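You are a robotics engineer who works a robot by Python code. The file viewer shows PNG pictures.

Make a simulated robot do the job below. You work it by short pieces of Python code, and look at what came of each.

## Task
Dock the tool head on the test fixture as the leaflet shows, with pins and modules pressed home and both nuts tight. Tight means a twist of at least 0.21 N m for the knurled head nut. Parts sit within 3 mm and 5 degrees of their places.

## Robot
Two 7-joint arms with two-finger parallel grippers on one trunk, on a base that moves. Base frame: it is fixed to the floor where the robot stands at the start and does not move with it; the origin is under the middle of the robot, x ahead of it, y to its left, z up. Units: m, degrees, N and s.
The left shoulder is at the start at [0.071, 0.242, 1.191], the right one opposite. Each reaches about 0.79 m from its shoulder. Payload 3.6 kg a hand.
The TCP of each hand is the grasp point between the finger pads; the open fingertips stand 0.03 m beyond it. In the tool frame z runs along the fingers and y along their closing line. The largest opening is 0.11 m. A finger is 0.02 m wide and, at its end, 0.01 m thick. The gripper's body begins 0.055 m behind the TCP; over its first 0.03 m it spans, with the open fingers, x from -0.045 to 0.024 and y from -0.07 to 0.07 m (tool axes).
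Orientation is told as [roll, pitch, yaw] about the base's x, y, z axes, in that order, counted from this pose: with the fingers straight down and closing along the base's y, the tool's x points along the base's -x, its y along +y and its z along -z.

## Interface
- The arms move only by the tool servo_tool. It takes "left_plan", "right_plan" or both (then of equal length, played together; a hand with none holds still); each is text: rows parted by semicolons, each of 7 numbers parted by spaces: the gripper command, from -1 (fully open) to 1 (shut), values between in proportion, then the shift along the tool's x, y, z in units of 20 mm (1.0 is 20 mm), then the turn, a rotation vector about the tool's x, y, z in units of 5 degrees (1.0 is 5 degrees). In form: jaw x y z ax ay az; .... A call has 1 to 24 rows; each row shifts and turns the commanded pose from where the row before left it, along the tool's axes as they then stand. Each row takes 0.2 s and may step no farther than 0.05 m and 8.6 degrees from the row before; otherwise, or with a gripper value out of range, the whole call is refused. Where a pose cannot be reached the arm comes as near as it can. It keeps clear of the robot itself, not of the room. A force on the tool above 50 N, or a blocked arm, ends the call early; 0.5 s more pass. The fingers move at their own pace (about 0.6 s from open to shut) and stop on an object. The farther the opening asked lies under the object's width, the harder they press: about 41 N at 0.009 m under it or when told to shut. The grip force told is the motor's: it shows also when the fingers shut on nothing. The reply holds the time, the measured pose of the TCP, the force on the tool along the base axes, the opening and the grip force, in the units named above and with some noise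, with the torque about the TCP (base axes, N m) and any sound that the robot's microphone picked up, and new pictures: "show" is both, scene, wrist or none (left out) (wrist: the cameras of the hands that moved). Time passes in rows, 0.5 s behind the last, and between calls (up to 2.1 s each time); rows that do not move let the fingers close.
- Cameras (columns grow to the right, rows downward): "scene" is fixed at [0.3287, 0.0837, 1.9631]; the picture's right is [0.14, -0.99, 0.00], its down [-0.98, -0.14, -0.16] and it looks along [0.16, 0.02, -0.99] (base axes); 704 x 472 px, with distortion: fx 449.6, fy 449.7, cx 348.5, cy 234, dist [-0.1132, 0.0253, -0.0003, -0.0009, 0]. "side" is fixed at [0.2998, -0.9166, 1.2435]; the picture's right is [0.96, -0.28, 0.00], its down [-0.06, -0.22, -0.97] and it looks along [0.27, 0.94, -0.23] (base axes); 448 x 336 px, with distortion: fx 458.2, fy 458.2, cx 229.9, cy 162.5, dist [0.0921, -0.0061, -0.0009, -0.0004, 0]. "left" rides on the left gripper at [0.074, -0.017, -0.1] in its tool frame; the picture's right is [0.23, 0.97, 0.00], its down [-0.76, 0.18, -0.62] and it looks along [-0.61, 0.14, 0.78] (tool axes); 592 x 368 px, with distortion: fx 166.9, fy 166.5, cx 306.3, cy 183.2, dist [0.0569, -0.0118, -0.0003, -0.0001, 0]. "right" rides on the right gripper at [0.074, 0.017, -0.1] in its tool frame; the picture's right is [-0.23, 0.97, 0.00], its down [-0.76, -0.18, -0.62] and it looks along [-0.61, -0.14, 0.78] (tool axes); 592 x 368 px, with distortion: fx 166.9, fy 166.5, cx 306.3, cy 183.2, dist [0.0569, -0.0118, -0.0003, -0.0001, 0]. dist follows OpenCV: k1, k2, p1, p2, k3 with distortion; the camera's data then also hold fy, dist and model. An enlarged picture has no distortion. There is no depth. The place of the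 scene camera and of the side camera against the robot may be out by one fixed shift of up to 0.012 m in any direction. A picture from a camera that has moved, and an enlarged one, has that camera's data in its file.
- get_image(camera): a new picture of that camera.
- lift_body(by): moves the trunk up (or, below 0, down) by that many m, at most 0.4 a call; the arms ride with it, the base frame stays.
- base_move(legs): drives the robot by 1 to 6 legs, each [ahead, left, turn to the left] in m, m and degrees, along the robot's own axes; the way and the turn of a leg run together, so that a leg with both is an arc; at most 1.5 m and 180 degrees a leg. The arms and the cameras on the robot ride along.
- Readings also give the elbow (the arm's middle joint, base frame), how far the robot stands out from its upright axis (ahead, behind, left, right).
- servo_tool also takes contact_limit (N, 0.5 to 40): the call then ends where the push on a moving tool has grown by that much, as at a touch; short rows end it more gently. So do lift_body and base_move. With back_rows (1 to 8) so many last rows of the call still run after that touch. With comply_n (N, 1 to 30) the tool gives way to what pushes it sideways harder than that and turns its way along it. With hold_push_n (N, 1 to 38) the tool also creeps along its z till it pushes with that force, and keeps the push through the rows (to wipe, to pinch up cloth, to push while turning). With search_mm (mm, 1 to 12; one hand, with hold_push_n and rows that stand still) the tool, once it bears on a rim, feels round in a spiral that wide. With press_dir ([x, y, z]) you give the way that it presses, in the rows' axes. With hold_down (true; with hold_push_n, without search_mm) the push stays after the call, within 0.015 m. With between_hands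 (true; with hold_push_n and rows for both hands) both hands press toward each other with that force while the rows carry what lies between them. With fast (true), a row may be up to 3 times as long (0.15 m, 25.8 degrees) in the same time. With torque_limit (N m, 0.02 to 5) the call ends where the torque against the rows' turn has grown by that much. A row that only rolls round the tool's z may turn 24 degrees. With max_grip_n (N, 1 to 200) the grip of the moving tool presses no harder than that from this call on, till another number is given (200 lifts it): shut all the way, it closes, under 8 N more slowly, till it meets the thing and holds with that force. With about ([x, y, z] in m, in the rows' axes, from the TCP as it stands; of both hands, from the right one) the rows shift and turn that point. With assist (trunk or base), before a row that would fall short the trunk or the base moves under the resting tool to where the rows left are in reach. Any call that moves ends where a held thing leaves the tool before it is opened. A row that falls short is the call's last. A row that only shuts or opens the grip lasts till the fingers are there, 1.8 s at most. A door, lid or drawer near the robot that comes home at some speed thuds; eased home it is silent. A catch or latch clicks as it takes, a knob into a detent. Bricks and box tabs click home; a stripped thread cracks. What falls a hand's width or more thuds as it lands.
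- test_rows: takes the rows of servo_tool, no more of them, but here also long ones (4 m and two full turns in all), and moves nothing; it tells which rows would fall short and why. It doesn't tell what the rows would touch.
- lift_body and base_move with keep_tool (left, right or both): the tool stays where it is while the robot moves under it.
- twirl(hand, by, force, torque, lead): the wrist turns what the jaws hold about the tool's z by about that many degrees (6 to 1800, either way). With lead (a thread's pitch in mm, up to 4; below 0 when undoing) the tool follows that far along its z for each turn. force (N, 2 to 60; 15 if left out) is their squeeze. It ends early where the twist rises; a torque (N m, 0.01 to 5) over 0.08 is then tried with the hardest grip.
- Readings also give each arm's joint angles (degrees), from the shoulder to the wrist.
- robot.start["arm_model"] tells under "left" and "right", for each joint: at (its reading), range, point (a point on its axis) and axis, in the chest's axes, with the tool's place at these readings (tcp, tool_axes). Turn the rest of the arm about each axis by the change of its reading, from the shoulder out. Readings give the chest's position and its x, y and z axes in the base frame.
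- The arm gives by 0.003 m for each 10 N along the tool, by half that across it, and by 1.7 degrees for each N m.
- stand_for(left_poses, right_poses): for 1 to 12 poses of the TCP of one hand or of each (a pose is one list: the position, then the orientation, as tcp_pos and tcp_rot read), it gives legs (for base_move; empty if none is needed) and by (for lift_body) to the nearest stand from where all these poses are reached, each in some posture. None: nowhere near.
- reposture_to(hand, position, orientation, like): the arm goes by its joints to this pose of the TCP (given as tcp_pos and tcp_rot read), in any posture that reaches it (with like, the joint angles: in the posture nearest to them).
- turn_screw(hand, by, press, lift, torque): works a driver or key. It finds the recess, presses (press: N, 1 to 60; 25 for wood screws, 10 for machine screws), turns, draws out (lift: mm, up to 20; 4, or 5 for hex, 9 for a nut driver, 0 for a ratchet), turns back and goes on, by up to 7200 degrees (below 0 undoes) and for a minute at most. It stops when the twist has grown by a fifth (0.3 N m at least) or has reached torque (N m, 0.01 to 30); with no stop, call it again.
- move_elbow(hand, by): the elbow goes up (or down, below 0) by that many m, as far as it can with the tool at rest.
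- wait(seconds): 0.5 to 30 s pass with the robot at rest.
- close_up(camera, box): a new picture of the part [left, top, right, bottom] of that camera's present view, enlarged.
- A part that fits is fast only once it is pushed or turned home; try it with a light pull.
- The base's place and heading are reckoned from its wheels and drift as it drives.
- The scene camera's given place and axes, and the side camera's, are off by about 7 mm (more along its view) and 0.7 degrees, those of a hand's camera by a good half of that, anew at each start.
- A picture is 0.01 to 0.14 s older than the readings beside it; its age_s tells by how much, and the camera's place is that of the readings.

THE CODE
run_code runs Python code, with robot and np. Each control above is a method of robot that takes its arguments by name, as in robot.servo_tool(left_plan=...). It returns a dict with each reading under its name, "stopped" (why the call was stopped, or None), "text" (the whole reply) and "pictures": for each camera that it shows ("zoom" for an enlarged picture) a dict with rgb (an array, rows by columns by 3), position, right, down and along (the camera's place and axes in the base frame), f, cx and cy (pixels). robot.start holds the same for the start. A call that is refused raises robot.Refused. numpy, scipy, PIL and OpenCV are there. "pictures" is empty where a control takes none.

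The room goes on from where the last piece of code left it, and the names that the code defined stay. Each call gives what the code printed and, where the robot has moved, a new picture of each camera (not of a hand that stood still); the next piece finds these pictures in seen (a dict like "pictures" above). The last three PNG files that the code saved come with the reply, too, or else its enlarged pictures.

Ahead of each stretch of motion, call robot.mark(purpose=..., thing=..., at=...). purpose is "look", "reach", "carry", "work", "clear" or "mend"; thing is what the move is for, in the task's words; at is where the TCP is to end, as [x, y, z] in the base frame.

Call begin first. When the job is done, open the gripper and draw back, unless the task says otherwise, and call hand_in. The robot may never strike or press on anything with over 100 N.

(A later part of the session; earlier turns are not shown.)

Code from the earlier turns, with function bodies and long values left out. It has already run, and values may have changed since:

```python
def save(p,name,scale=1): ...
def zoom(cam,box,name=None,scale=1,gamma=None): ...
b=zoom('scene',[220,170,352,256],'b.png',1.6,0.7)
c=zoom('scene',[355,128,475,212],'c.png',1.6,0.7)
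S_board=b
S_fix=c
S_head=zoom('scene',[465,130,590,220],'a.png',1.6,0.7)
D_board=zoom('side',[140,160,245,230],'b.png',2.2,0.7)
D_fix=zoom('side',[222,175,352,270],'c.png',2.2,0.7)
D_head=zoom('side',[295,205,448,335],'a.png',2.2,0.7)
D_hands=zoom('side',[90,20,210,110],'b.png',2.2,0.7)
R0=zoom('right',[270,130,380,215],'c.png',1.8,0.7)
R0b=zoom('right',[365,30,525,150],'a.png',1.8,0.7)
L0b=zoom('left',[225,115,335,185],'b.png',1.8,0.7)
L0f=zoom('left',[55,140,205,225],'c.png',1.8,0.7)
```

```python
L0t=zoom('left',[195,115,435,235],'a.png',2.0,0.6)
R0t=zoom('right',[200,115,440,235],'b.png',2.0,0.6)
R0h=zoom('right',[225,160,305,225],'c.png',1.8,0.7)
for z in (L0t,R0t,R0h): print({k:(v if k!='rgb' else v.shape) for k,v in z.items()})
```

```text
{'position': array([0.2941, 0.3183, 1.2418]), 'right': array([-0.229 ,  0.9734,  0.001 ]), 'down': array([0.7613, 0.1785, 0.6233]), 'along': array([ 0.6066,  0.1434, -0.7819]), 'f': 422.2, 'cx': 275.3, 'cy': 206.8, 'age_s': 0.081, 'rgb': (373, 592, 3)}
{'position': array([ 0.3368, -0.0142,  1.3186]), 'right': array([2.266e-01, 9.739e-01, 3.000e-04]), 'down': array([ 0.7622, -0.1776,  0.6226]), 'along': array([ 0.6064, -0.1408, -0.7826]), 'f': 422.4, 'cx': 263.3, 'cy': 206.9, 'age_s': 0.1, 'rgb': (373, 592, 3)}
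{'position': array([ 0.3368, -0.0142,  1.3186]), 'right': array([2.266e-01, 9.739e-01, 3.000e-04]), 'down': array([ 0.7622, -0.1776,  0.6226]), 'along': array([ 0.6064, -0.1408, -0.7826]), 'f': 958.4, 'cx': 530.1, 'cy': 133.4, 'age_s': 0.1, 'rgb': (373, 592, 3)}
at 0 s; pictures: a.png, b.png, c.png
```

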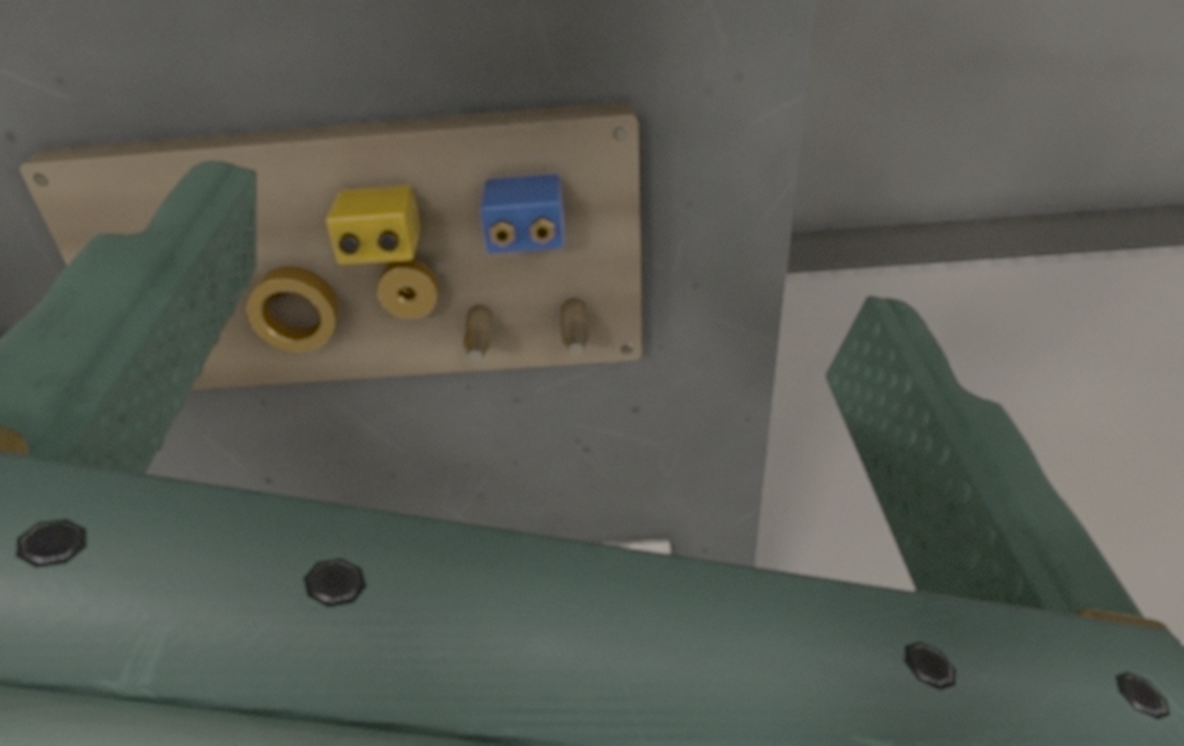

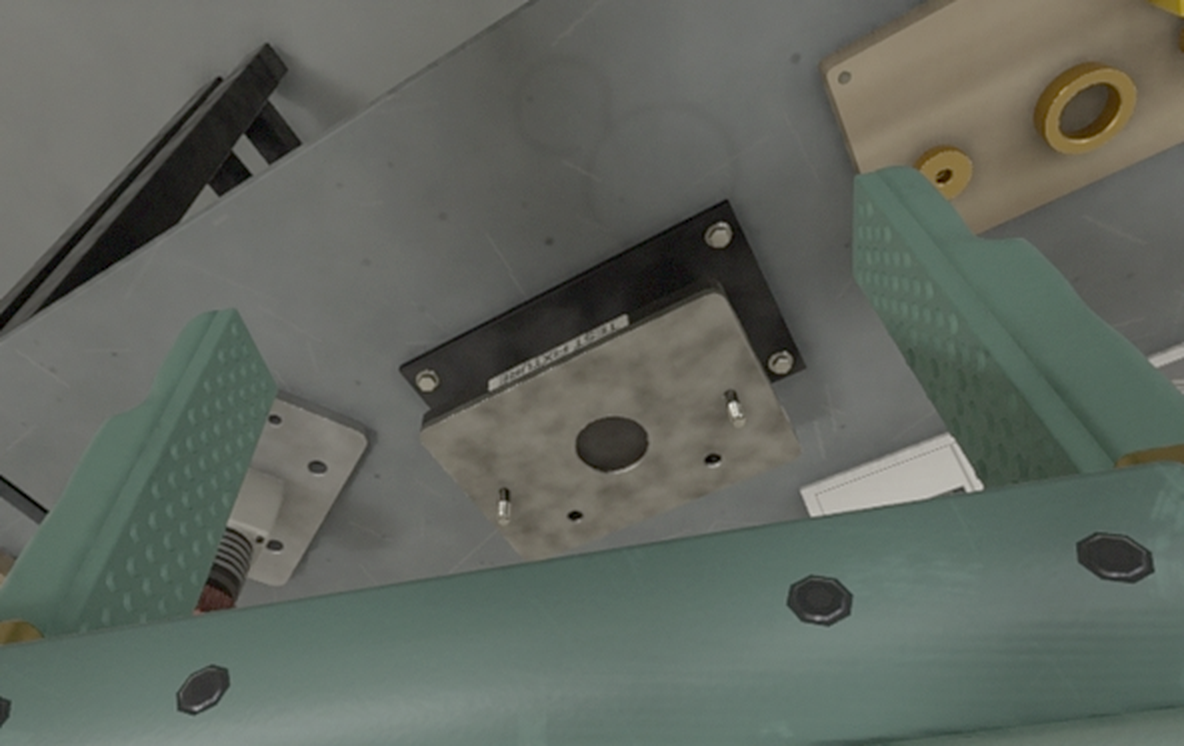

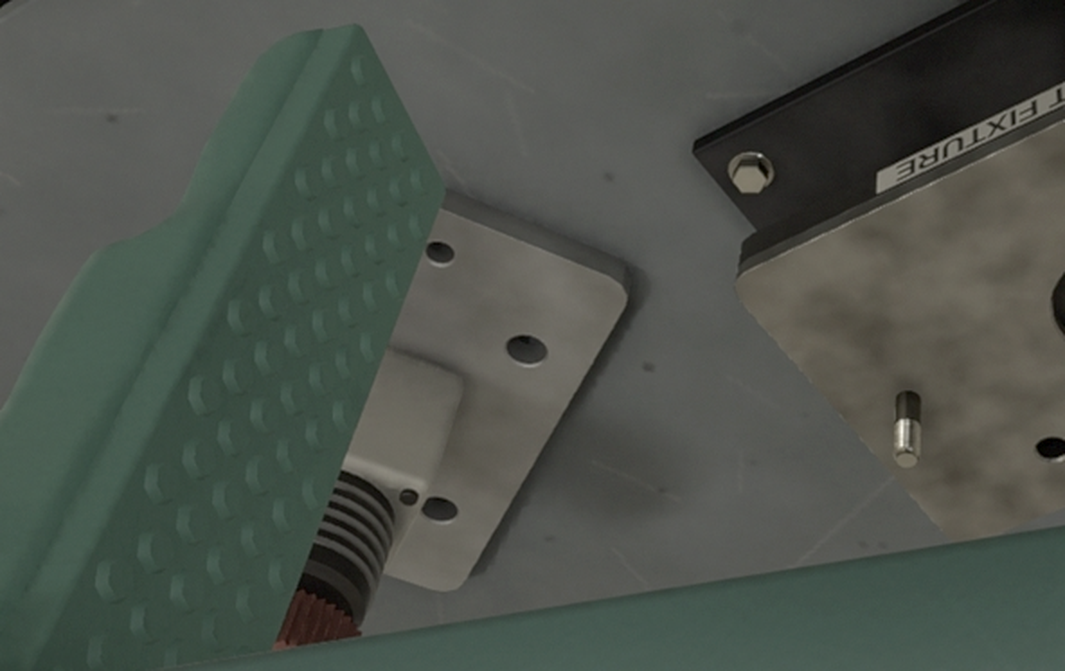

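```python
from scipy.spatial.transform import Rotation as Rot
from scipy.optimize import least_squares
import cv2
np.set_printoptions(precision=4,suppress=True,linewidth=160)
R_DOWN=np.diag([-1.,1,-1])
def Rtool(rot): return Rot.from_euler('xyz',rot,degrees=True).as_matrix()@R_DOWN
def camRT(p,e):
    R=np.c_[p['right'],p['down'],p['along']]
    U,_,Vt=np.linalg.svd(R); R=U@Vt
    return R@Rot.from_rotvec(e[3:]).as_matrix(), np.array(p['position'])+R@e[:3]
def proj(p,e,X):
    R,t=camRT(p,e); q=(np.atleast_2d(X)-t)@R
    return np.c_[p['f']*q[:,0]/q[:,2]+p['cx'],p['f']*q[:,1]/q[:,2]+p['cy']].squeeze()
OBS=[]
def add(cam,p,s,d,sig=1.0):
    for k,uv in d.items(): OBS.append((cam,p,k,(np.array(uv,float)+0.5)/s-0.5,sig))
add('scene',S_board,1.6,dict(pinA=(134,308),pinB=(311,281),nut1=(451,365),ring=(660,301),nut2=(917,271),b1=(203,524),b2=(268,514),y1=(451,484),y2=(516,474),sFL=(62,259),sFR=(989,114),sNR=(1055,511)))
add('scene',S_fix,1.6,dict(hL=(384,217),hR=(738,162),ctr=(591,339),stL=(319,352),stR=(895,262),bNL=(212,659),bFL=(149,295)))
add('scene',S_head,1.6,dict(HpL=(317,372),HpR=(540,186),HsL=(342,529),Hb1=(535,572),Hb2=(577,536),Hy1=(670,457),Hy2=(721,413),cap=(716,236),cNL=(599,419),cFL=(498,308)))
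add('side',D_board,2.2,dict(pinA=(378,134),pinB=(453,169),nut1=(438,280),ring=(567,328),nut2=(693,396),b1=(206,175),b2=(232,188),y1=(310,228),y2=(339,242),sNL=(74,275),sFL=(418,218),sFR=(895,446),sNR=(507,527)))
add('side',D_fix,2.2,dict(hL=(472,122),hR=(696,206),ctr=(468,188),stL=(304,41),stR=(656,170),bNL=(97,354),bNR=(563,603)))
add('side',D_head,2.2,dict(HpL=(381,398),HpR=(710,467),HsL=(255,438),Hb1=(341,541),Hb2=(407,557),Hy1=(559,592),Hy2=(645,612),cap=(551,55),cNL=(436,317)))
add('right',R0,1.8,dict(hL=(678,491),hR=(462,579),ctr=(520,467),stL=(717,433),stR=(351,586),bNL=(686,143),bFL=(785,342),bNR=(231,370)))
add('right',R0b,1.8,dict(pinA=(842,378),pinB=(697,445),nut1=(568,416),ring=(417,506),nut2=(249,579),b1=(820,230),b2=(761,259),y1=(602,337),y2=(549,362),sNL=(864,78),sNR=(135,467)))
add('right',R0h,1.8,dict(HsL=(440,253),HpL=(527,350),HpR=(439,509),cFL=(408,498)))
add('left',L0b,1.8,dict(pinA=(829,531),pinB=(637,544),nut1=(507,424),ring=(287,464),b1=(766,308),b2=(689,313),y1=(470,327),y2=(395,333),sNL=(916,117),sFL=(927,528)))
add('left',L0f,1.8,dict(hR=(481,528),ctr=(525,430),stL=(692,472),stR=(231,500),bNL=(873,150),bNR=(286,194)))
add('left',L0t,2.0,dict(sNR=(40,179)))
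KNOWN={}
st=robot.start
def tp(st,h,v): return np.array(st[h+'_tcp_pos'])+Rtool(st[h+'_tcp_rot'])@np.array(v)
for h in ('left','right'):
    for nx,x in (('p',.01),('m',-.01)):
        for ny,y in (('p',.055),('m',-.055),('M',-.065)):
            KNOWN[h[0]+nx+ny]=tp(st,h,[x,y,.03])
add('left',L0t,2.0,dict(lpm=(256,172),lmm=(256,265),lpp=(868,297),lmp=(827,375)),1.5)
add('right',R0t,2.0,dict(rpm=(235,308),rmm=(278,385),rpp=(855,177),rmp=(853,272)),1.5)
add('side',D_hands,2.2,dict(rpM=(538,513),rmM=(637,511),rpp=(477,483),lpM=(256,691),lmM=(326,689),lpp=(235,655)),2)
CAMS=['scene','side','left','right']
def ray(p,e,uv):
    R,t=camRT(p,e); d=R@np.array([(uv[0]-p['cx'])/p['f'],(uv[1]-p['cy'])/p['f'],1]); return t,d/np.linalg.norm(d)
def tri(rays):
    A=sum(np.eye(3)-np.outer(d,d) for t,d in rays); b=sum((np.eye(3)-np.outer(d,d))@t for t,d in rays); return np.linalg.solve(A,b)
E={c:np.zeros(6) for c in CAMS}
def bundle(verbose=True):
    global E,P
    names=sorted({o[2] for o in OBS if o[2] not in KNOWN and sum(q[2]==o[2] for q in OBS)>1})
    X0=np.array([tri([ray(o[1],E[o[0]],o[3]) for o in OBS if o[2]==n]) for n in names])
    use=[o for o in OBS if o[2] in KNOWN or o[2] in names]
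    def un(x): return {c:x[6*i:6*i+6] for i,c in enumerate(CAMS)},{**KNOWN,**{n:x[24+3*i:27+3*i] for i,n in enumerate(names)}}
    def f(x):
        e,X=un(x); r=[(proj(o[1],e[o[0]],X[o[2]])-o[3])/o[4] for o in use]
        for c in CAMS:
            s=(0.008,0.7) if c in('scene','side') else (0.003,0.4)
            r+= [e[c][:3]/s[0],e[c][3:]/np.radians(s[1])]
        for g in (('hL','hR','ctr'),('stL','stR'),('sFL','sFR','sNL','sNR'),('HpL','HpR','HsL','Hb1','Hb2','Hy1','Hy2'),('bNL','bFL','bNR'),('nut1','nut2'),('pinA','pinB')):
            z=np.array([X[n][2] for n in g]); r.append((z-z.mean())/0.0002)
        return np.concatenate(r)
    s=least_squares(f,np.r_[np.concatenate([E[c] for c in CAMS]),X0.ravel()],x_scale=0.01)
    E,P=un(s.x)
    if verbose:
        for c in CAMS: print(c,E[c][:3]*1000,np.degrees(E[c][3:]))
        for n in names: print(n,P[n])
    res=s.fun[:2*len(use)].reshape(-1,2); print('rms',np.sqrt((res**2).mean()))
    for o,r in zip(use,res):
        if np.abs(r).max()>1.3: print(o[0],o[2],r)
bundle()
```

```text
scene [-5.5476  8.2544 11.1975] [-0.1485  0.6479 -0.0017]
side [-3.1698  1.6858 -2.7804] [-0.4203  0.1524  0.0754]
left [-3.1738  0.0607 -4.8986] [-0.4687 -0.4362  0.4244]
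right [-3.3119 -0.8027 -3.8118] [-0.1467  0.0377  0.1565]
Hb1 [ 0.6523 -0.3352  0.8582]
Hb2 [ 0.6657 -0.3475  0.8582]
HpL [ 0.7072 -0.2624  0.8582]
HpR [ 0.7782 -0.3276  0.8581]
HsL [ 0.6577 -0.2744  0.8582]
Hy1 [ 0.6954 -0.3746  0.8582]
Hy2 [ 0.7118 -0.3895  0.8582]
b1 [0.4628 0.3487 0.902 ]
b2 [0.4681 0.3313 0.9019]
bFL [0.6901 0.075  0.8602]
bNL [0.5871 0.0432 0.8602]
bNR [ 0.6501 -0.1599  0.8603]
cFL [ 0.713  -0.295   0.9185]
cNL [ 0.683  -0.3271  0.9188]
cap [ 0.7142 -0.3257  0.9928]
ctr [ 0.6706 -0.0421  0.9326]
hL [0.6964 0.0165 0.9326]
hR [ 0.7253 -0.0756  0.9326]
nut1 [0.5216 0.2919 0.8795]
nut2 [0.5674 0.1634 0.8795]
pinA [0.5206 0.3781 0.903 ]
pinB [0.5353 0.3304 0.903 ]
ring [0.5483 0.2358 0.8785]
sFL [0.5389 0.4121 0.865 ]
sFR [0.6209 0.1502 0.865 ]
sNL [0.4247 0.3768 0.865 ]
sNR [0.5059 0.1144 0.865 ]
stL [0.648  0.0305 0.9583]
stR [ 0.6934 -0.115   0.9583]
y1 [0.4835 0.2819 0.9014]
y2 [0.4889 0.2645 0.9012]
rms 0.49058303996092
right bNL [1.4414 0.6711]
left ring [-0.4353  1.4092]
left lpm [ 0.5358 -1.5394]
left lmm [0.3472 2.0055]
left lpp [ 0.1961 -1.3666]
right rmm [0.477  1.5086]
right rpp [-0.6659 -1.6359]
right rmp [-0.239   1.4941]
at 0 s; pictures: none, as the robot has not moved
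```

```python
S_gl=zoom('scene',[160,215,290,320],'a.png',1.6,0.6)
D_st=zoom('side',[285,188,335,225],'b.png',2.4,0.7)
S_base=zoom('scene',[180,200,620,470],'c.png',1.6,0.5)
def onz(cam,p,s,uv,z):
    t,d=ray(p,E[cam],(np.array(uv,float)+.5)/s-.5); return t+d*(z-t[2])/d[2]
print(D_st['f'],S_gl['f'])
```

```text
4128.0 1983.4
at 0 s; pictures: a.png, b.png, c.png
```

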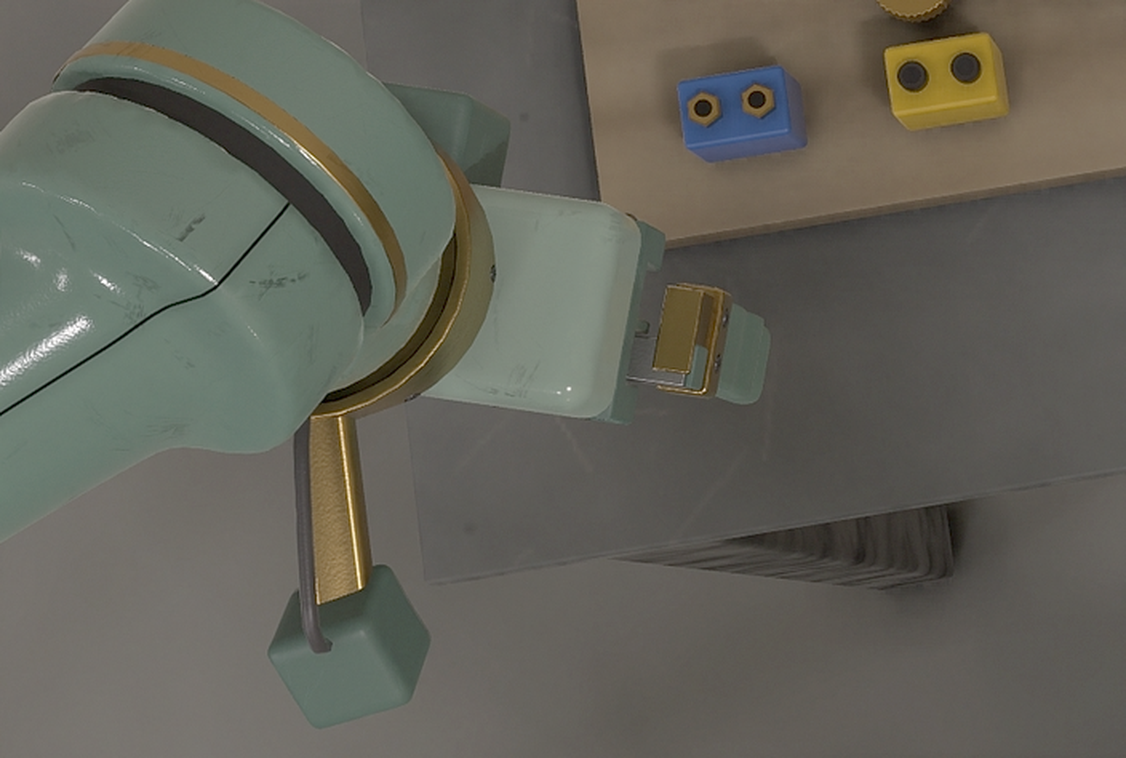

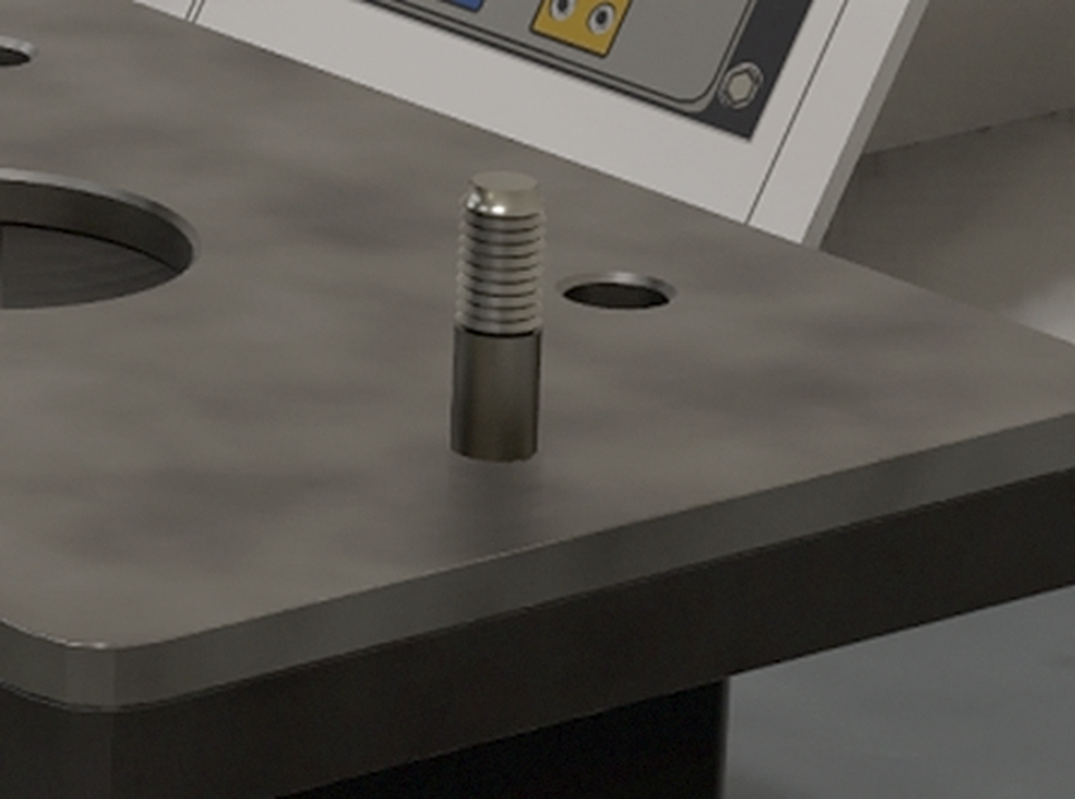

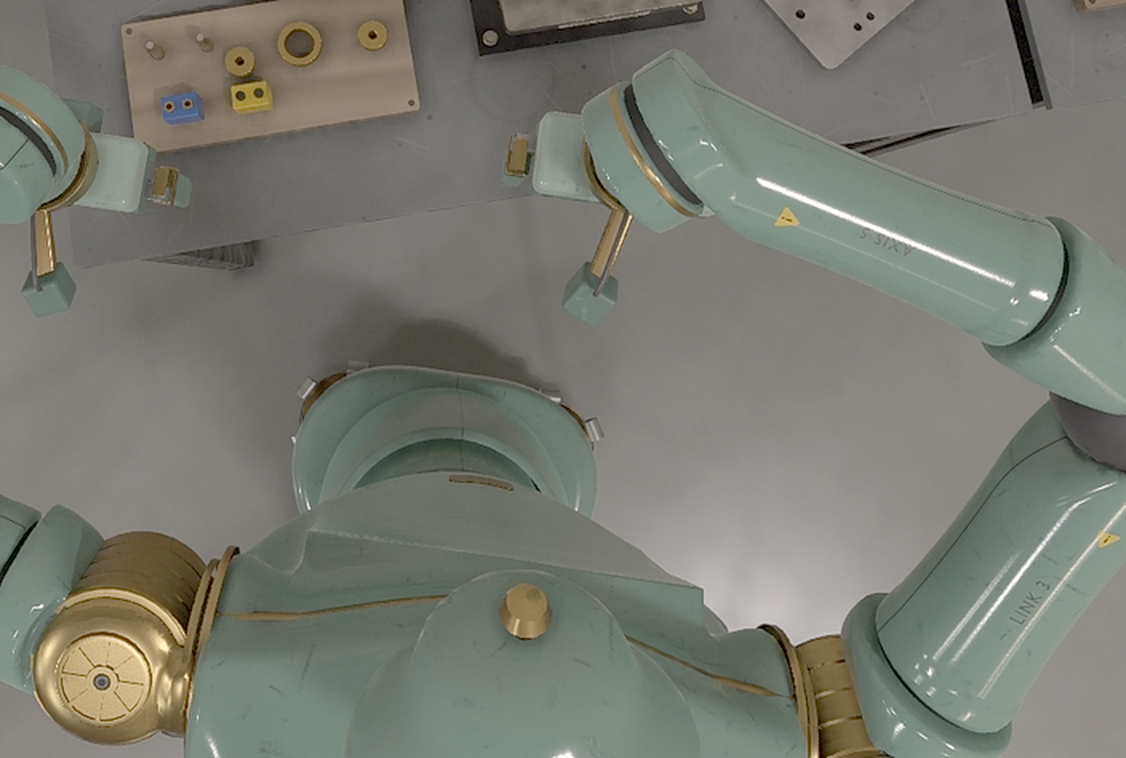

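```python
th=np.radians(17.35); U=np.array([np.cos(th),np.sin(th),0]); V=np.array([-np.sin(th),np.cos(th),0]); Z=np.array([0,0,1.])
uvz=lambda X: np.array([X@U,X@V,X[2]])
tl=np.array(st['left_tcp_pos'])
for nm,uv,dz in (('upper body end',(632,320),.1),('upper body end low',(640,322),.079),('lower body end',(650,330),.057),('body side -x',(540,192),.1),('body side +x',(520,408),.09),('box corner top',(478,97),.096),('box corner low',(510,122),.063),('finger base',(700,330),.066),('cam1',(268,652),.125),('cam2',(320,728),.115),('cam3',(430,640),.11),('cam4',(385,565),.11)):
    print(nm,(onz('scene',S_gl,1.6,uv,tl[2]+dz)-tl)@R_DOWN)
for uv in ((78,268),(500,197),(1040,108)): print('edge',uvz(onz('scene',S_base,1.6,uv,.846)))
for uv in ((255,242),(255,266),(150,260)): print('leg',uvz(onz('scene',S_base,1.6,uv,0)))
for z in (.15,.3):
  for uv in ((460,373),(300,385),(600,425),(355,362)): print('base',z,onz('scene',S_base,1.6,uv,z))
for n in P: print(n,uvz(P[n]))
D_rob=zoom('side',[0,60,230,335],'a.png',2.2,0.5)
```

```text
upper body end [ 0.0004 -0.0623 -0.1   ]
upper body end low [-0.0007 -0.0588 -0.079 ]
lower body end [-0.0006 -0.0558 -0.057 ]
body side -x [-0.0252 -0.0366 -0.1   ]
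body side +x [ 0.0229 -0.0383 -0.09  ]
box corner top [-0.0451 -0.0175 -0.096 ]
box corner low [-0.0444 -0.0156 -0.063 ]
finger base [-0.0017 -0.0697 -0.066 ]
cam1 [ 0.0824 -0.0051 -0.125 ]
cam2 [ 0.0972 -0.0158 -0.115 ]
cam3 [ 0.0758 -0.0341 -0.11  ]
cam4 [ 0.0613 -0.0213 -0.11  ]
edge [0.4075 0.3176 0.846 ]
edge [ 0.4092 -0.1159  0.846 ]
edge [ 0.4096 -0.6891  0.846 ]
leg [0.4588 0.2523 0.    ]
leg [0.4166 0.2582 0.    ]
leg [0.4575 0.4416 0.    ]
base 0.15 [ 0.1968 -0.0093  0.15  ]
base 0.15 [0.1421 0.2455 0.15  ]
base 0.15 [ 0.1468 -0.2448  0.15  ]
base 0.15 [0.1905 0.1626 0.15  ]
base 0.3 [ 0.2072 -0.0012  0.3   ]
base 0.3 [0.157  0.2324 0.3   ]
base 0.3 [ 0.1614 -0.2171  0.3   ]
base 0.3 [0.2014 0.1564 0.3   ]
lpp [0.4576 0.2648 1.1107]
lpm [0.4248 0.1598 1.1107]
lpM [0.4218 0.1503 1.1107]
lmp [0.4767 0.2588 1.1107]
lmm [0.4439 0.1538 1.1107]
lmM [0.4409 0.1443 1.1107]
rpp [ 0.3884 -0.0971  1.1877]
rpm [ 0.3556 -0.2021  1.1877]
rpM [ 0.3526 -0.2117  1.1877]
rmp [ 0.4075 -0.1031  1.1877]
rmm [ 0.3747 -0.2081  1.1877]
rmM [ 0.3717 -0.2176  1.1877]
Hb1 [ 0.5226 -0.5145  0.8582]
Hb2 [ 0.5318 -0.5301  0.8582]
HpL [ 0.5968 -0.4613  0.8582]
HpR [ 0.6451 -0.5447  0.8581]
HsL [ 0.546  -0.458   0.8582]
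Hy1 [ 0.552  -0.565   0.8582]
Hy2 [ 0.5633 -0.5841  0.8582]
b1 [0.5457 0.1948 0.902 ]
b2 [0.5456 0.1767 0.9019]
bFL [ 0.6811 -0.1342  0.8602]
bNL [ 0.5733 -0.1338  0.8602]
bNR [ 0.5729 -0.3465  0.8603]
cFL [ 0.5926 -0.4942  0.9185]
cNL [ 0.5543 -0.5159  0.9188]
cap [ 0.5845 -0.5239  0.9928]
ctr [ 0.6275 -0.2402  0.9326]
hL [ 0.6697 -0.192   0.9326]
hR [ 0.6698 -0.2885  0.9326]
nut1 [0.5849 0.1231 0.8795]
nut2 [ 0.5904 -0.0132  0.8795]
pinA [0.6096 0.2057 0.903 ]
pinB [0.6095 0.1557 0.903 ]
ring [0.5937 0.0615 0.8785]
sFL [0.6373 0.2327 0.865 ]
sFR [ 0.6374 -0.0418  0.865 ]
sNL [0.5177 0.233  0.865 ]
sNR [ 0.517  -0.0417  0.865 ]
stL [ 0.6276 -0.1641  0.9583]
stR [ 0.6276 -0.3166  0.9583]
y1 [0.5455 0.1249 0.9014]
y2 [0.5456 0.1067 0.9012]
at 0 s; pictures: a.png
```

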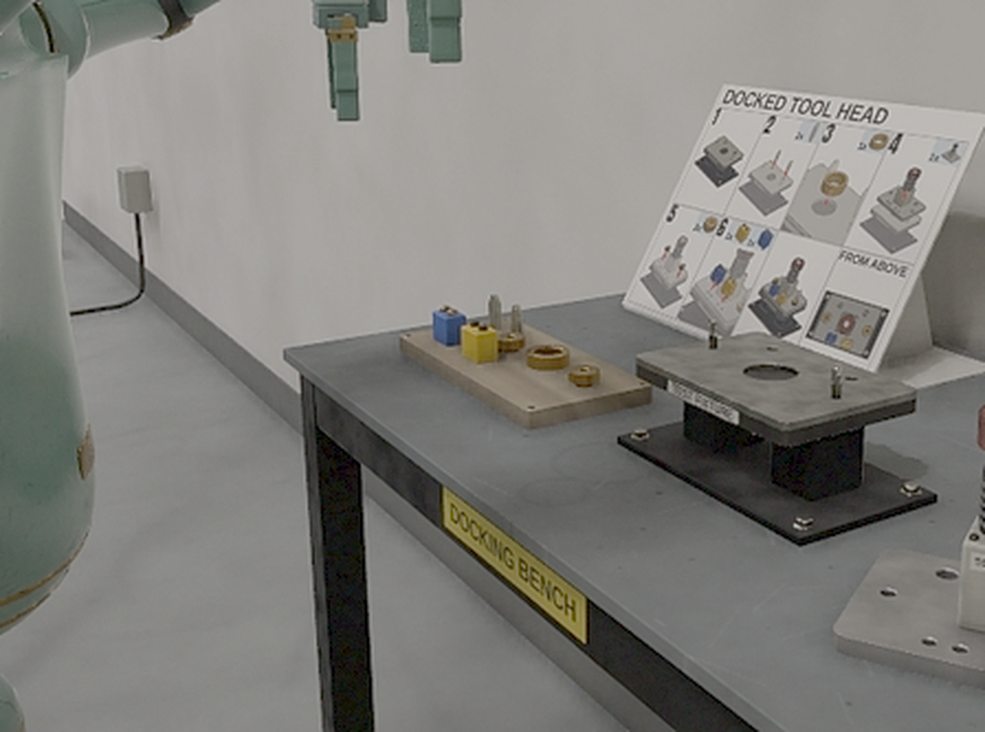

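```python
from scipy.spatial.transform import Slerp
from scipy.interpolate import CubicSpline, PchipInterpolator
AM=robot.start['arm_model']
def fk(h,q):
    m=AM[h]; R=np.eye(3); t=np.zeros(3); pts=[]
    for i in range(7):
        a=np.array(m['axis'][i]); a/=np.linalg.norm(a); p=np.array(m['point'][i])
        pts.append(R@p+t)
        Ri=Rot.from_rotvec(a*np.radians(q[i]-m['at'][i])).as_matrix()
        t=R@(p-Ri@p)+t; R=R@Ri
    return R@np.array(m['tcp'])+t,R@np.array(m['tool_axes']).T,pts
def Rz(d): return Rot.from_euler('z',d,degrees=True).as_matrix()
def Ry(d): return Rot.from_euler('y',d,degrees=True).as_matrix()
def Rb(yaw=0,lean=0):
    "yaw relative to bench; lean>0: the hand leans toward its camera side"
    return Rz(np.degrees(th)+yaw)@Ry(-lean)@R_DOWN
def W(u,v,z): return u*U+v*V+z*Z
CH=np.array(st['chest axes']).T; CP=np.array(st['chest position'])
print(CH@fk('left',AM['left']['at'])[0]+CP, CH@fk('left',AM['left']['at'])[1])
print(Rb(0,20))
def ik(h,p,R,q0):
    rg=np.array(AM[h]['range']); mid=rg.mean(1); hw=(rg[:,1]-rg[:,0])/2
    def f(q):
        a,b,_=fk(h,q); return np.r_[(a-p)*1000,Rot.from_matrix(b.T@R).as_rotvec()*300,(q-q0)*0.01,((q-mid)/hw)**5*0.5]
    s=least_squares(f,np.clip(q0,rg[:,0]+.1,rg[:,1]-.1),bounds=(rg[:,0],rg[:,1])); return s.x,np.linalg.norm(s.fun[:6])
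def sim(h,keys,su,sv,lift):
    B=Rz(np.degrees(th)); o=W(su,sv,lift); q=np.array(AM[h]['at']); p0,R0_,_=fk(h,q)
    for nm,p,R in keys:
        pc=CH.T@(B.T@(p-o)-CP); Rc=CH.T@B.T@R
        sl=Slerp([0,1],Rot.from_matrix([R0_,Rc]))
        for s in np.linspace(0,1,5)[1:]: q,e=ik(h,p0+(pc-p0)*s,sl(s).as_matrix(),q)
        p0,R0_=pc,Rc; print(h,nm,q.round(0),round(e,1))
KL=[('pinA',W(.61,.206,.905),Rb()),('hL',W(.67,-.192,1.0),Rb()),('pinB',W(.61,.156,.905),Rb()),('hR',W(.67,-.288,1.0),Rb()),('nut',W(.585,.123,.9),Rb(-20,18)),('n0',W(.628,-.164,.98),Rb(-20,18)),('n1',W(.628,-.164,.98),Rb(-90,18)),('n2',W(.628,-.164,.98),Rb(-160,18)),('blue',W(.545,.186,.9),Rb(0,25)),('yel',W(.584,-.27,.99),Rb(0,25))]
KR=[('head',W(.585,-.524,.99),Rb(30)),('dock',W(.628,-.24,1.13),Rb(0)),('nut2',W(.59,-.013,.9),Rb(-20,-18)),('n0',W(.628,-.317,.98),Rb(-20,-18)),('n1',W(.628,-.317,.98),Rb(-90,-18)),('n2',W(.628,-.317,.98),Rb(-160,-18))]
for lift in (0,.1):
    sim('left',KL,.16,-.2,lift); sim('right',KR,.16,-.2,lift)
t,d=ray(D_rob,E['side'],np.array([93,460])/2.2); print('belly',t+d*(-t[1]/d[1]))
```

```text
[0.3652 0.3341 1.1417] [[-1.     -0.001   0.0001]
 [-0.001   1.     -0.0001]
 [-0.0001 -0.0002 -1.    ]]
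[[-0.8969 -0.2982  0.3265]
 [-0.2802  0.9545  0.102 ]
 [-0.342   0.     -0.9397]]
left pinA [ 78.  71. -83. 101. 110. -96.  60.] 0.0
left hL [  98.   10.  -90.   80.  125. -109.  105.] 0.0
left pinB [ 82.  66. -87. 106. 109. -96.  69.] 0.0
left hR [  98.   -8.  -90.   59.  125. -110.  103.] 0.0
left nut [ 75.  76. -87. 124.  85. -73.  53.] 0.0
left n0 [ 93.  24. -90. 110.  99. -99.  98.] 0.0
left n1 [ 83.  27. -76. 101. 114. -99.  12.] 0.0
left n2 [  85.   16.  -76.   82.  137. -124.  -50.] 0.0
left blue [ 55.  90. -73. 131.  67. -63.  72.] 0.0
left yel [  92.    1.  -90.  104.  100. -119.  142.] 0.0
right head [ 140.   54. -147.  122. -103.   72. -172.] 32.8
right dock [ 129.   15. -107.   90.  -91.  100. -142.] 0.0
right nut2 [  83.  -23.  -90.   42. -117.  102. -127.] 10.8
right n0 [  97.   30.  -94.   90. -107.  107. -135.] 0.0
right n1 [  88.   41.  -82.  107. -117.   92.  -53.] 0.0
right n2 [  92.   39.  -89.  118. -141.   97.   31.] 0.0
left pinA [ 67.  65. -85.  92.  98. -80.  52.] 0.0
left hL [  85.    9.  -90.   76.  110. -103.  100.] 0.0
left pinB [ 68.  61. -86.  97.  96. -83.  62.] 0.0
left hR [  84.  -10.  -88.   55.  109. -103.   97.] 0.0
left nut [ 63.  69. -90. 113.  68. -59.  52.] 0.0
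left n0 [ 77.  23. -89. 105.  82. -95.  93.] 0.0
left n1 [ 73.  26. -81.  96. 100. -87.   3.] 0.0
left n2 [  75.   14.  -78.   77.  122. -114.  -62.] 0.0
left blue [ 30.  80. -62. 120.  49. -54.  74.] 0.0
left yel [  58.   -1.  -76.   99.   73. -132.  129.] 0.0
right head [ 124.   53. -147.  114. -106.   60. -172.] 7.3
right dock [ 117.   16. -109.   95.  -99.   90. -133.] 0.0
right nut2 [  71.  -23.  -90.   37. -123.   92. -129.] 27.7
right n0 [  86.   28.  -96.   85. -112.   98. -135.] 0.0
right n1 [  75.   39.  -84.  102. -124.   83.  -53.] 0.0
right n2 [  80.   37.  -93.  113. -150.   87.   35.] 0.0
belly [0.156  0.     0.8989]
at 0 s; pictures: none, as the robot has not moved
```

```python
KR=[('head',W(.585,-.524,.99),Rb(-10)),('dock',W(.628,-.24,1.13),Rb(-40)),('nut2',W(.59,-.013,.9),Rb(-100,-18)),('n0',W(.628,-.317,.98),Rb(-20,-18)),('n1',W(.628,-.317,.98),Rb(-90,-18)),('n2',W(.628,-.317,.98),Rb(-160,-18))]
sim('left',KL,.175,-.17,0); sim('right',KR,.175,-.17,0)
LAST=dict(robot.start)
def upd(r,show=True,hands=('left','right')):
    LAST.update({k:v for k,v in r.items() if k!='pictures'})
    if show:
        print('t',r.get('time'),'stopped:',r['stopped'])
        for h in hands:
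            if h+'_tcp_pos' in r: print(' ',h,'uvz',uvz(np.array(r[h+'_tcp_pos'])),'rot',r[h+'_tcp_rot'],'F',uvz(np.array(r[h+'_contact_force'])).round(1),'T',r[h+'_torque'],'open',r[h+'_opening'],r[h+'_grasp_force'],'q',r[h+'_joint angles'])
        known=('time','left_','right_','trunk','robot x','stands','chest')
        for l in r['text'].split('\n'):
            if l and (not l.startswith(known) or 'mean' in l): print('  >',l)
    return r
tgt=W(.175,-.17,0)[:2]; a=th
Vm=np.array([[np.sin(a)/a,-(1-np.cos(a))/a],[(1-np.cos(a))/a,np.sin(a)/a]])
leg=np.linalg.solve(Vm,tgt); print(tgt,leg)
robot.mark(purpose='reach',thing='pin',at=list(W(.175+.368,-.17+.334,1.14)))
r=upd(robot.base_move(legs=[[float(leg[0]),float(leg[1]),float(np.degrees(a))]])); print(r['text'])
```

```text
left pinA [ 78.  71. -84. 108. 109. -96.  67.] 0.0
left hL [  98.    6.  -90.   79.  125. -109.  108.] 0.0
left pinB [ 82.  65. -88. 111. 108. -96.  76.] 0.0
left hR [  98.  -13.  -89.   56.  125. -110.  105.] 0.0
left nut [ 76.  73. -89. 128.  82. -76.  62.] 0.0
left n0 [  94.   19.  -91.  110.   99. -101.  103.] 0.0
left n1 [ 83.  23. -77. 102. 112. -99.  17.] 0.0
left n2 [  84.   12.  -76.   82.  136. -123.  -47.] 0.0
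left blue [ 51.  88. -71. 137.  64. -68.  81.] 0.0
left yel [  92.   -5.  -91.  100.  101. -120.  144.] 0.0
right head [ 118.   73. -115.  118. -118.   99. -156.] 0.0
right dock [ 121.   23.  -95.   98. -105.  111. -103.] 0.0
right nut2 [  84.   -5.  -95.   82. -129.   79.  -13.] 0.0
right n0 [ 103.   35. -103.   96. -100.  100. -134.] 0.0
right n1 [  94.   47.  -91.  112. -110.   85.  -52.] 0.0
right n2 [  95.   45.  -93.  123. -138.   93.   32.] 0.0
[ 0.2177 -0.1101] [ 0.1994 -0.1422]
t 3.0 stopped: None
  left uvz [0.5421 0.1668 1.1417] rot [0.1, 0.0, 17.7] F [ 0.2 -0.3  0. ] T [0.0, 0.01, -0.02] open 0.1101 0.1 q [111.7, 73.1, -76.5, 122.5, 163.7, -141.8, 108.5]
  right uvz [ 0.5865 -0.1988  1.2173] rot [0.0, 0.1, 17.7] F [-0.1  1.1  0.7] T [-0.03, -0.03, 0.0] open 0.11 0.0 q [134.3, 16.8, -94.6, 93.3, -93.4, 115.5, -142.0]
time: 3.0
left_tcp_pos: [0.4677, 0.3209, 1.1417]
left_tcp_rot: [0.1, 0.0, 17.7]
left_contact_force: [0.3, -0.2, 0.0]
left_torque: [0.0, 0.01, -0.02]
left_opening: 0.1101
left_grasp_force: 0.1
left_joint angles: [111.7, 73.1, -76.5, 122.5, 163.7, -141.8, 108.5]
left_elbow: [0.2326, 0.4511, 1.2218]
right_tcp_pos: [0.6191, -0.0149, 1.2173]
right_tcp_rot: [0.0, 0.1, 17.7]
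right_contact_force: [-0.4, 1.0, 0.7]
right_torque: [-0.03, -0.03, 0.0]
right_opening: 0.11
right_grasp_force: 0.0
right_joint angles: [134.3, 16.8, -94.6, 93.3, -93.4, 115.5, -142.0]
right_elbow: [0.6158, -0.3025, 1.3711]
trunk travel left (down, up): [-0.307, 0.456]
robot x, y, heading: [0.2206, -0.1107, 17.9]
stands out: [0.468, 0.313, 0.601, 0.363]
chest position: [0.2672, -0.0935, 1.195]
chest axes: [[0.943, 0.3015, -0.1411], [-0.3046, 0.9525, -0.0004], [0.1342, 0.0434, 0.99]]
at 3 s; pictures: scene, right, left, side
```

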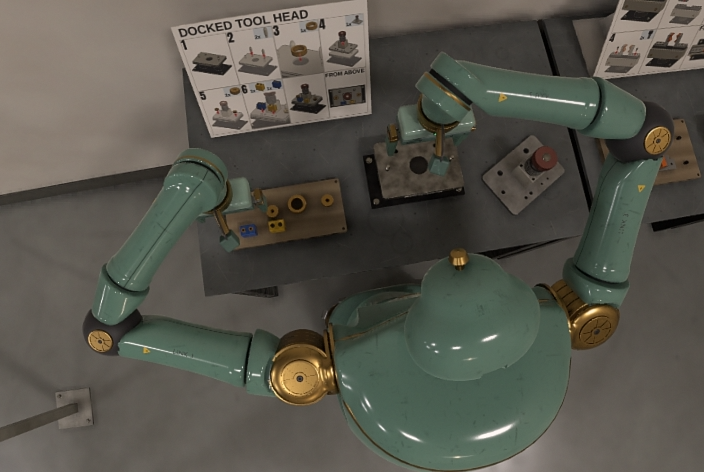

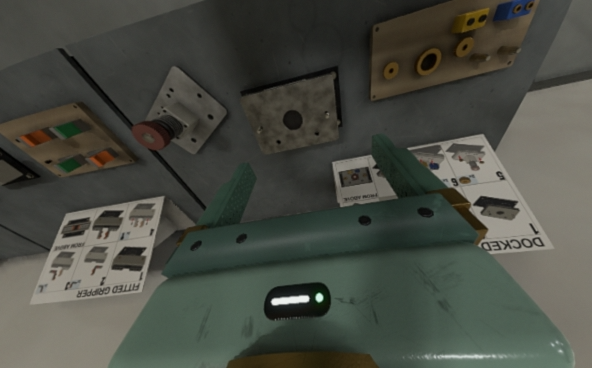

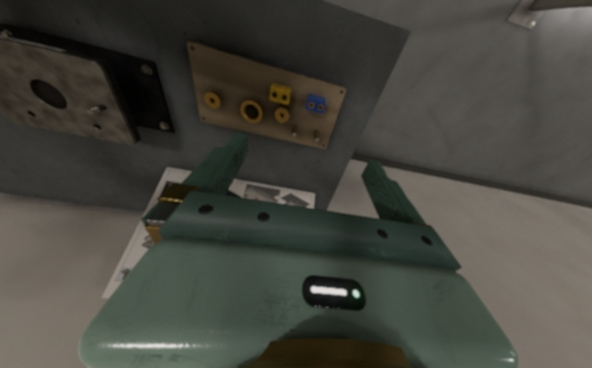

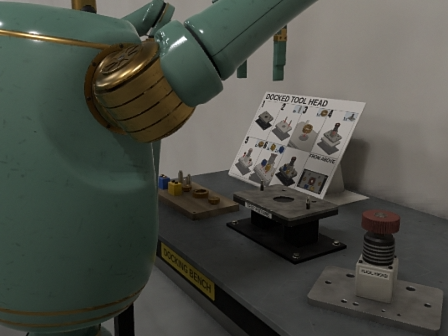

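```python
L1b=zoom('left',[180,38,352,152],'a.png',2,0.7)
L1f=zoom('left',[15,45,180,150],'b.png',2,0.6)
R1f=zoom('right',[232,72,352,158],'c.png',2,0.6)
for z in (L1b,L1f,R1f): print({k:(v if k!='rgb' else v.shape) for k,v in z.items()})
def pred(cam,p,s,names): 
    print({n:tuple(((proj(p,E[cam],P[n])+.5)*s-.5).round(0).astype(int).tolist()) for n in names})
pred('left',L1b,2,'pinA pinB nut1 nut2 ring b1 b2 y1 y2 sNL sNR sFL sFR'.split())
pred('left',L1f,2,'hL hR ctr stL bNL bFL'.split())
pred('right',R1f,2,'hL hR ctr stL stR'.split())
```

```text
{'position': array([0.4013, 0.2832, 1.2414]), 'right': array([-0.5126,  0.8586, -0.0008]), 'down': array([0.6718, 0.4017, 0.6224]), 'along': array([ 0.5346,  0.3186, -0.7827]), 'f': 566.6, 'cx': 427.0, 'cy': 476.3, 'age_s': 0.104, 'rgb': (373, 592, 3)}
{'position': array([0.4013, 0.2832, 1.2414]), 'right': array([-0.5126,  0.8586, -0.0008]), 'down': array([0.6718, 0.4017, 0.6224]), 'along': array([ 0.5346,  0.3186, -0.7827]), 'f': 618.3, 'cx': 1027.7, 'cy': 488.2, 'age_s': 0.104, 'rgb': (373, 592, 3)}
{'position': array([ 0.5438, -0.0197,  1.3182]), 'right': array([-0.08  ,  0.9967, -0.    ]), 'down': array([0.7803, 0.0626, 0.6223]), 'along': array([ 0.6203,  0.0497, -0.7827]), 'f': 741.8, 'cx': 358.0, 'cy': 484.1, 'age_s': 0.09, 'rgb': (373, 592, 3)}
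{'pinA': (935, 654), 'pinB': (782, 620), 'nut1': (698, 494), 'nut2': (242, 407), 'ring': (497, 476), 'b1': (958, 439), 'b2': (896, 423), 'y1': (715, 377), 'y2': (649, 361), 'sNL': (1098, 338), 'sNR': (123, 77), 'sFL': (981, 696), 'sFR': (185, 525)}
{'hL': (612, 589), 'hR': (173, 505), 'ctr': (289, 372), 'stL': (557, 482), 'bNL': (932, 185), 'bFL': (1044, 575)}
{'hL': (815, 530), 'hR': (475, 605), 'ctr': (601, 416), 'stL': (903, 380), 'stR': (302, 519)}
at 3 s; pictures: a.png, b.png, c.png
```

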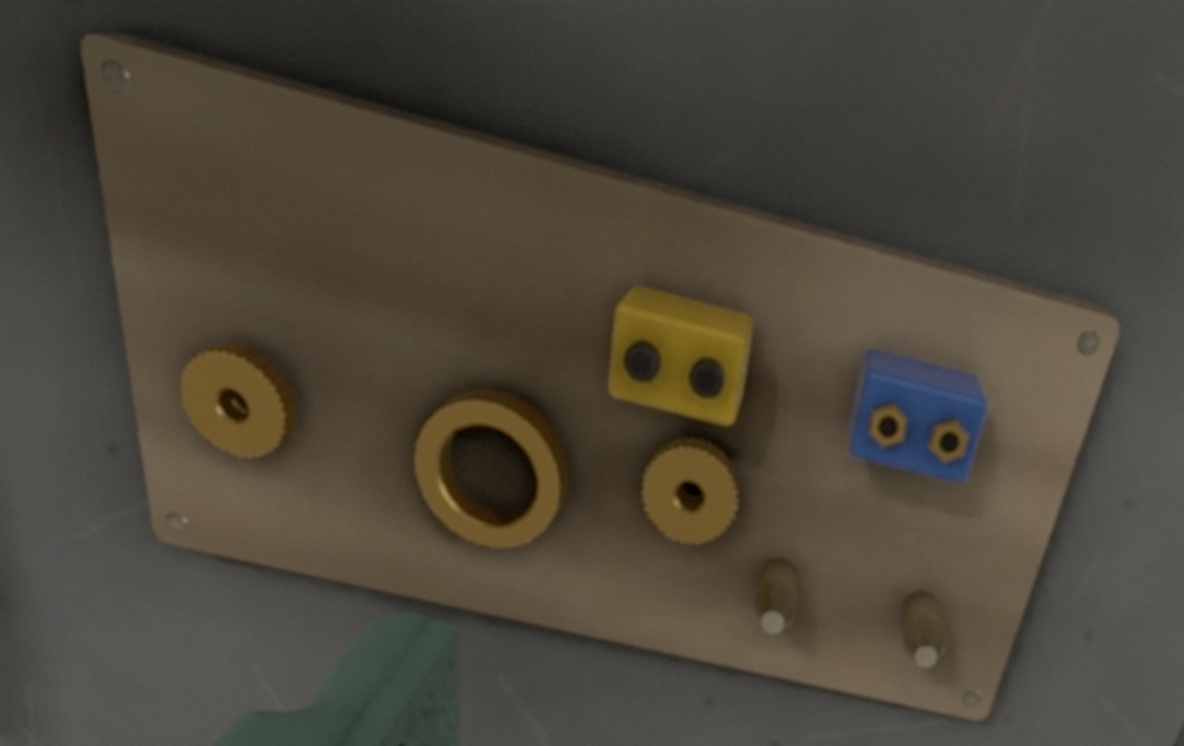

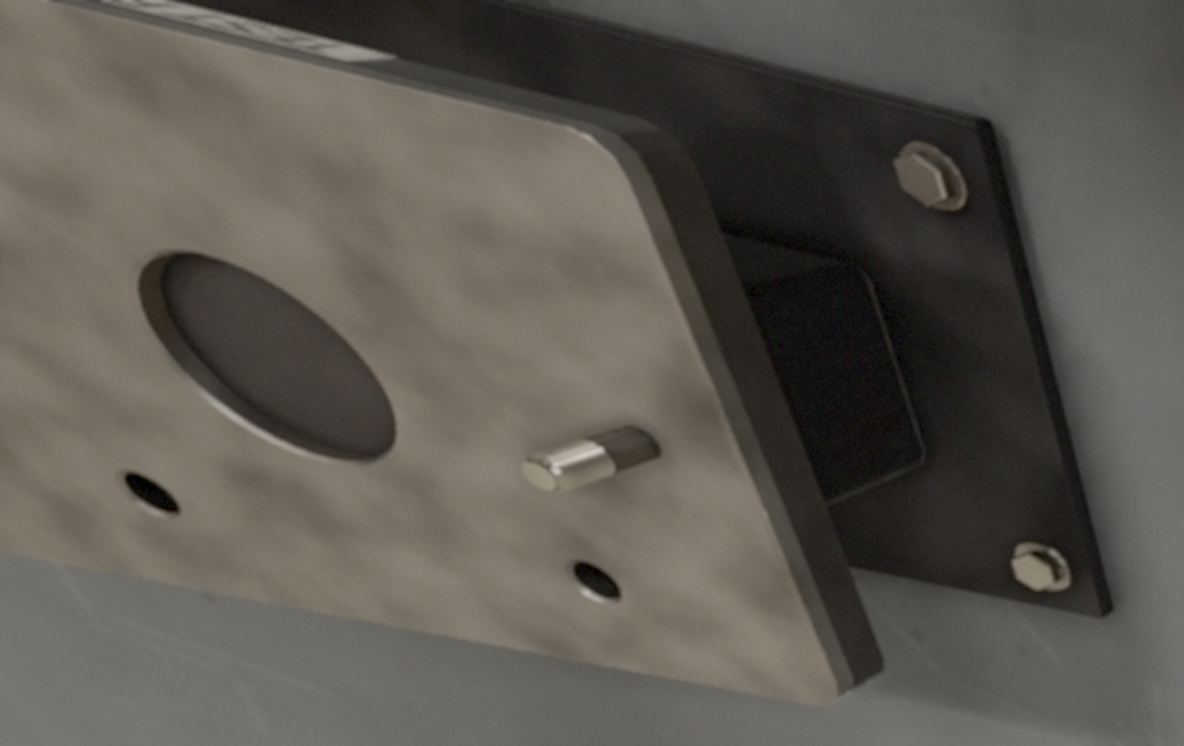

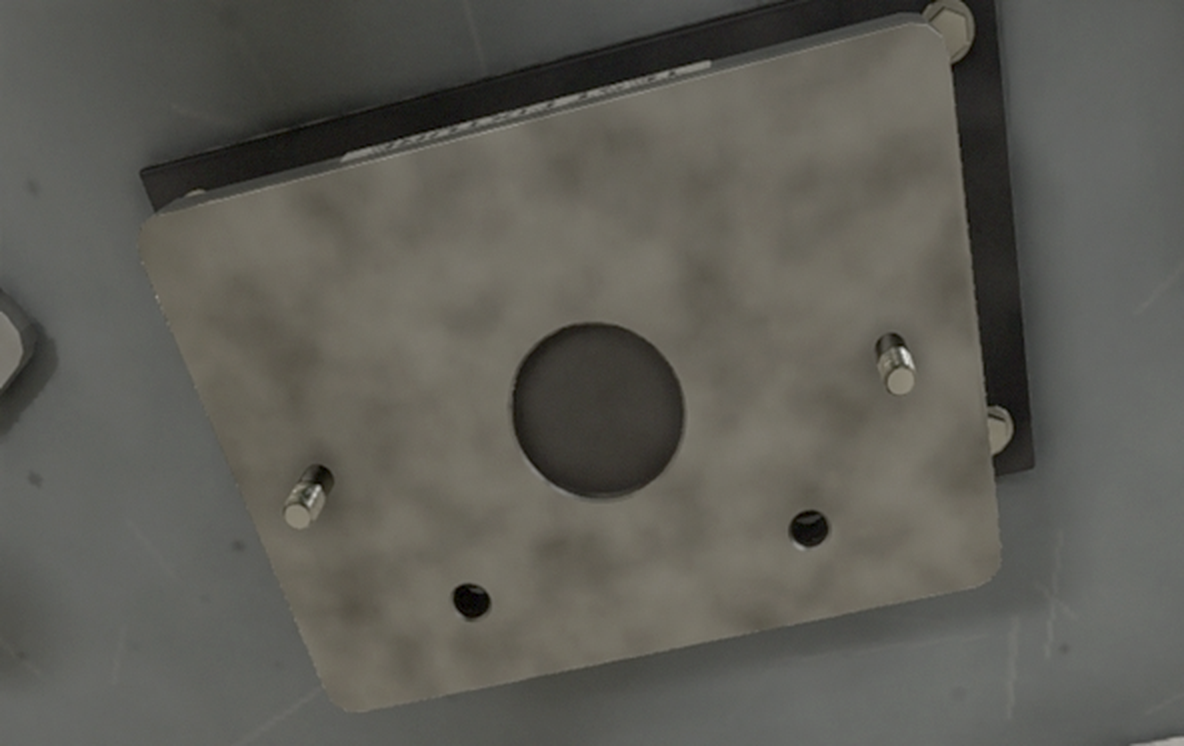

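```python
R1h=zoom('right',[115,62,245,158],'a.png',2,0.7)
R1b=zoom('right',[362,0,540,108],'b.png',2,0.7)
D1=zoom('side',[222,25,302,85],'c.png',2.2,0.7)
pred('right',R1h,2,'HpL HpR HsL Hb1 Hb2 Hy1 Hy2 cap cNL cFL'.split())
pred('right',R1b,2,'pinA pinB nut1 nut2 ring b1 b2 y1 y2 sNR sFL sFR'.split())
```

```text
{'HpL': (812, 428), 'HpR': (683, 608), 'HsL': (731, 266), 'Hb1': (525, 230), 'Hb2': (502, 274), 'Hy1': (454, 365), 'Hy2': (430, 412), 'cap': (349, 602), 'cNL': (471, 393), 'cFL': (623, 503)}
{'pinA': (1050, 347), 'pinB': (851, 395), 'nut1': (696, 320), 'nut2': (210, 465), 'ring': (463, 412), 'b1': (1127, 46), 'b2': (1044, 68), 'y1': (814, 131), 'y2': (736, 152), 'sNR': (107, 188), 'sFL': (990, 426), 'sFR': (98, 639)}
at 3 s; pictures: a.png, b.png, c.png
```

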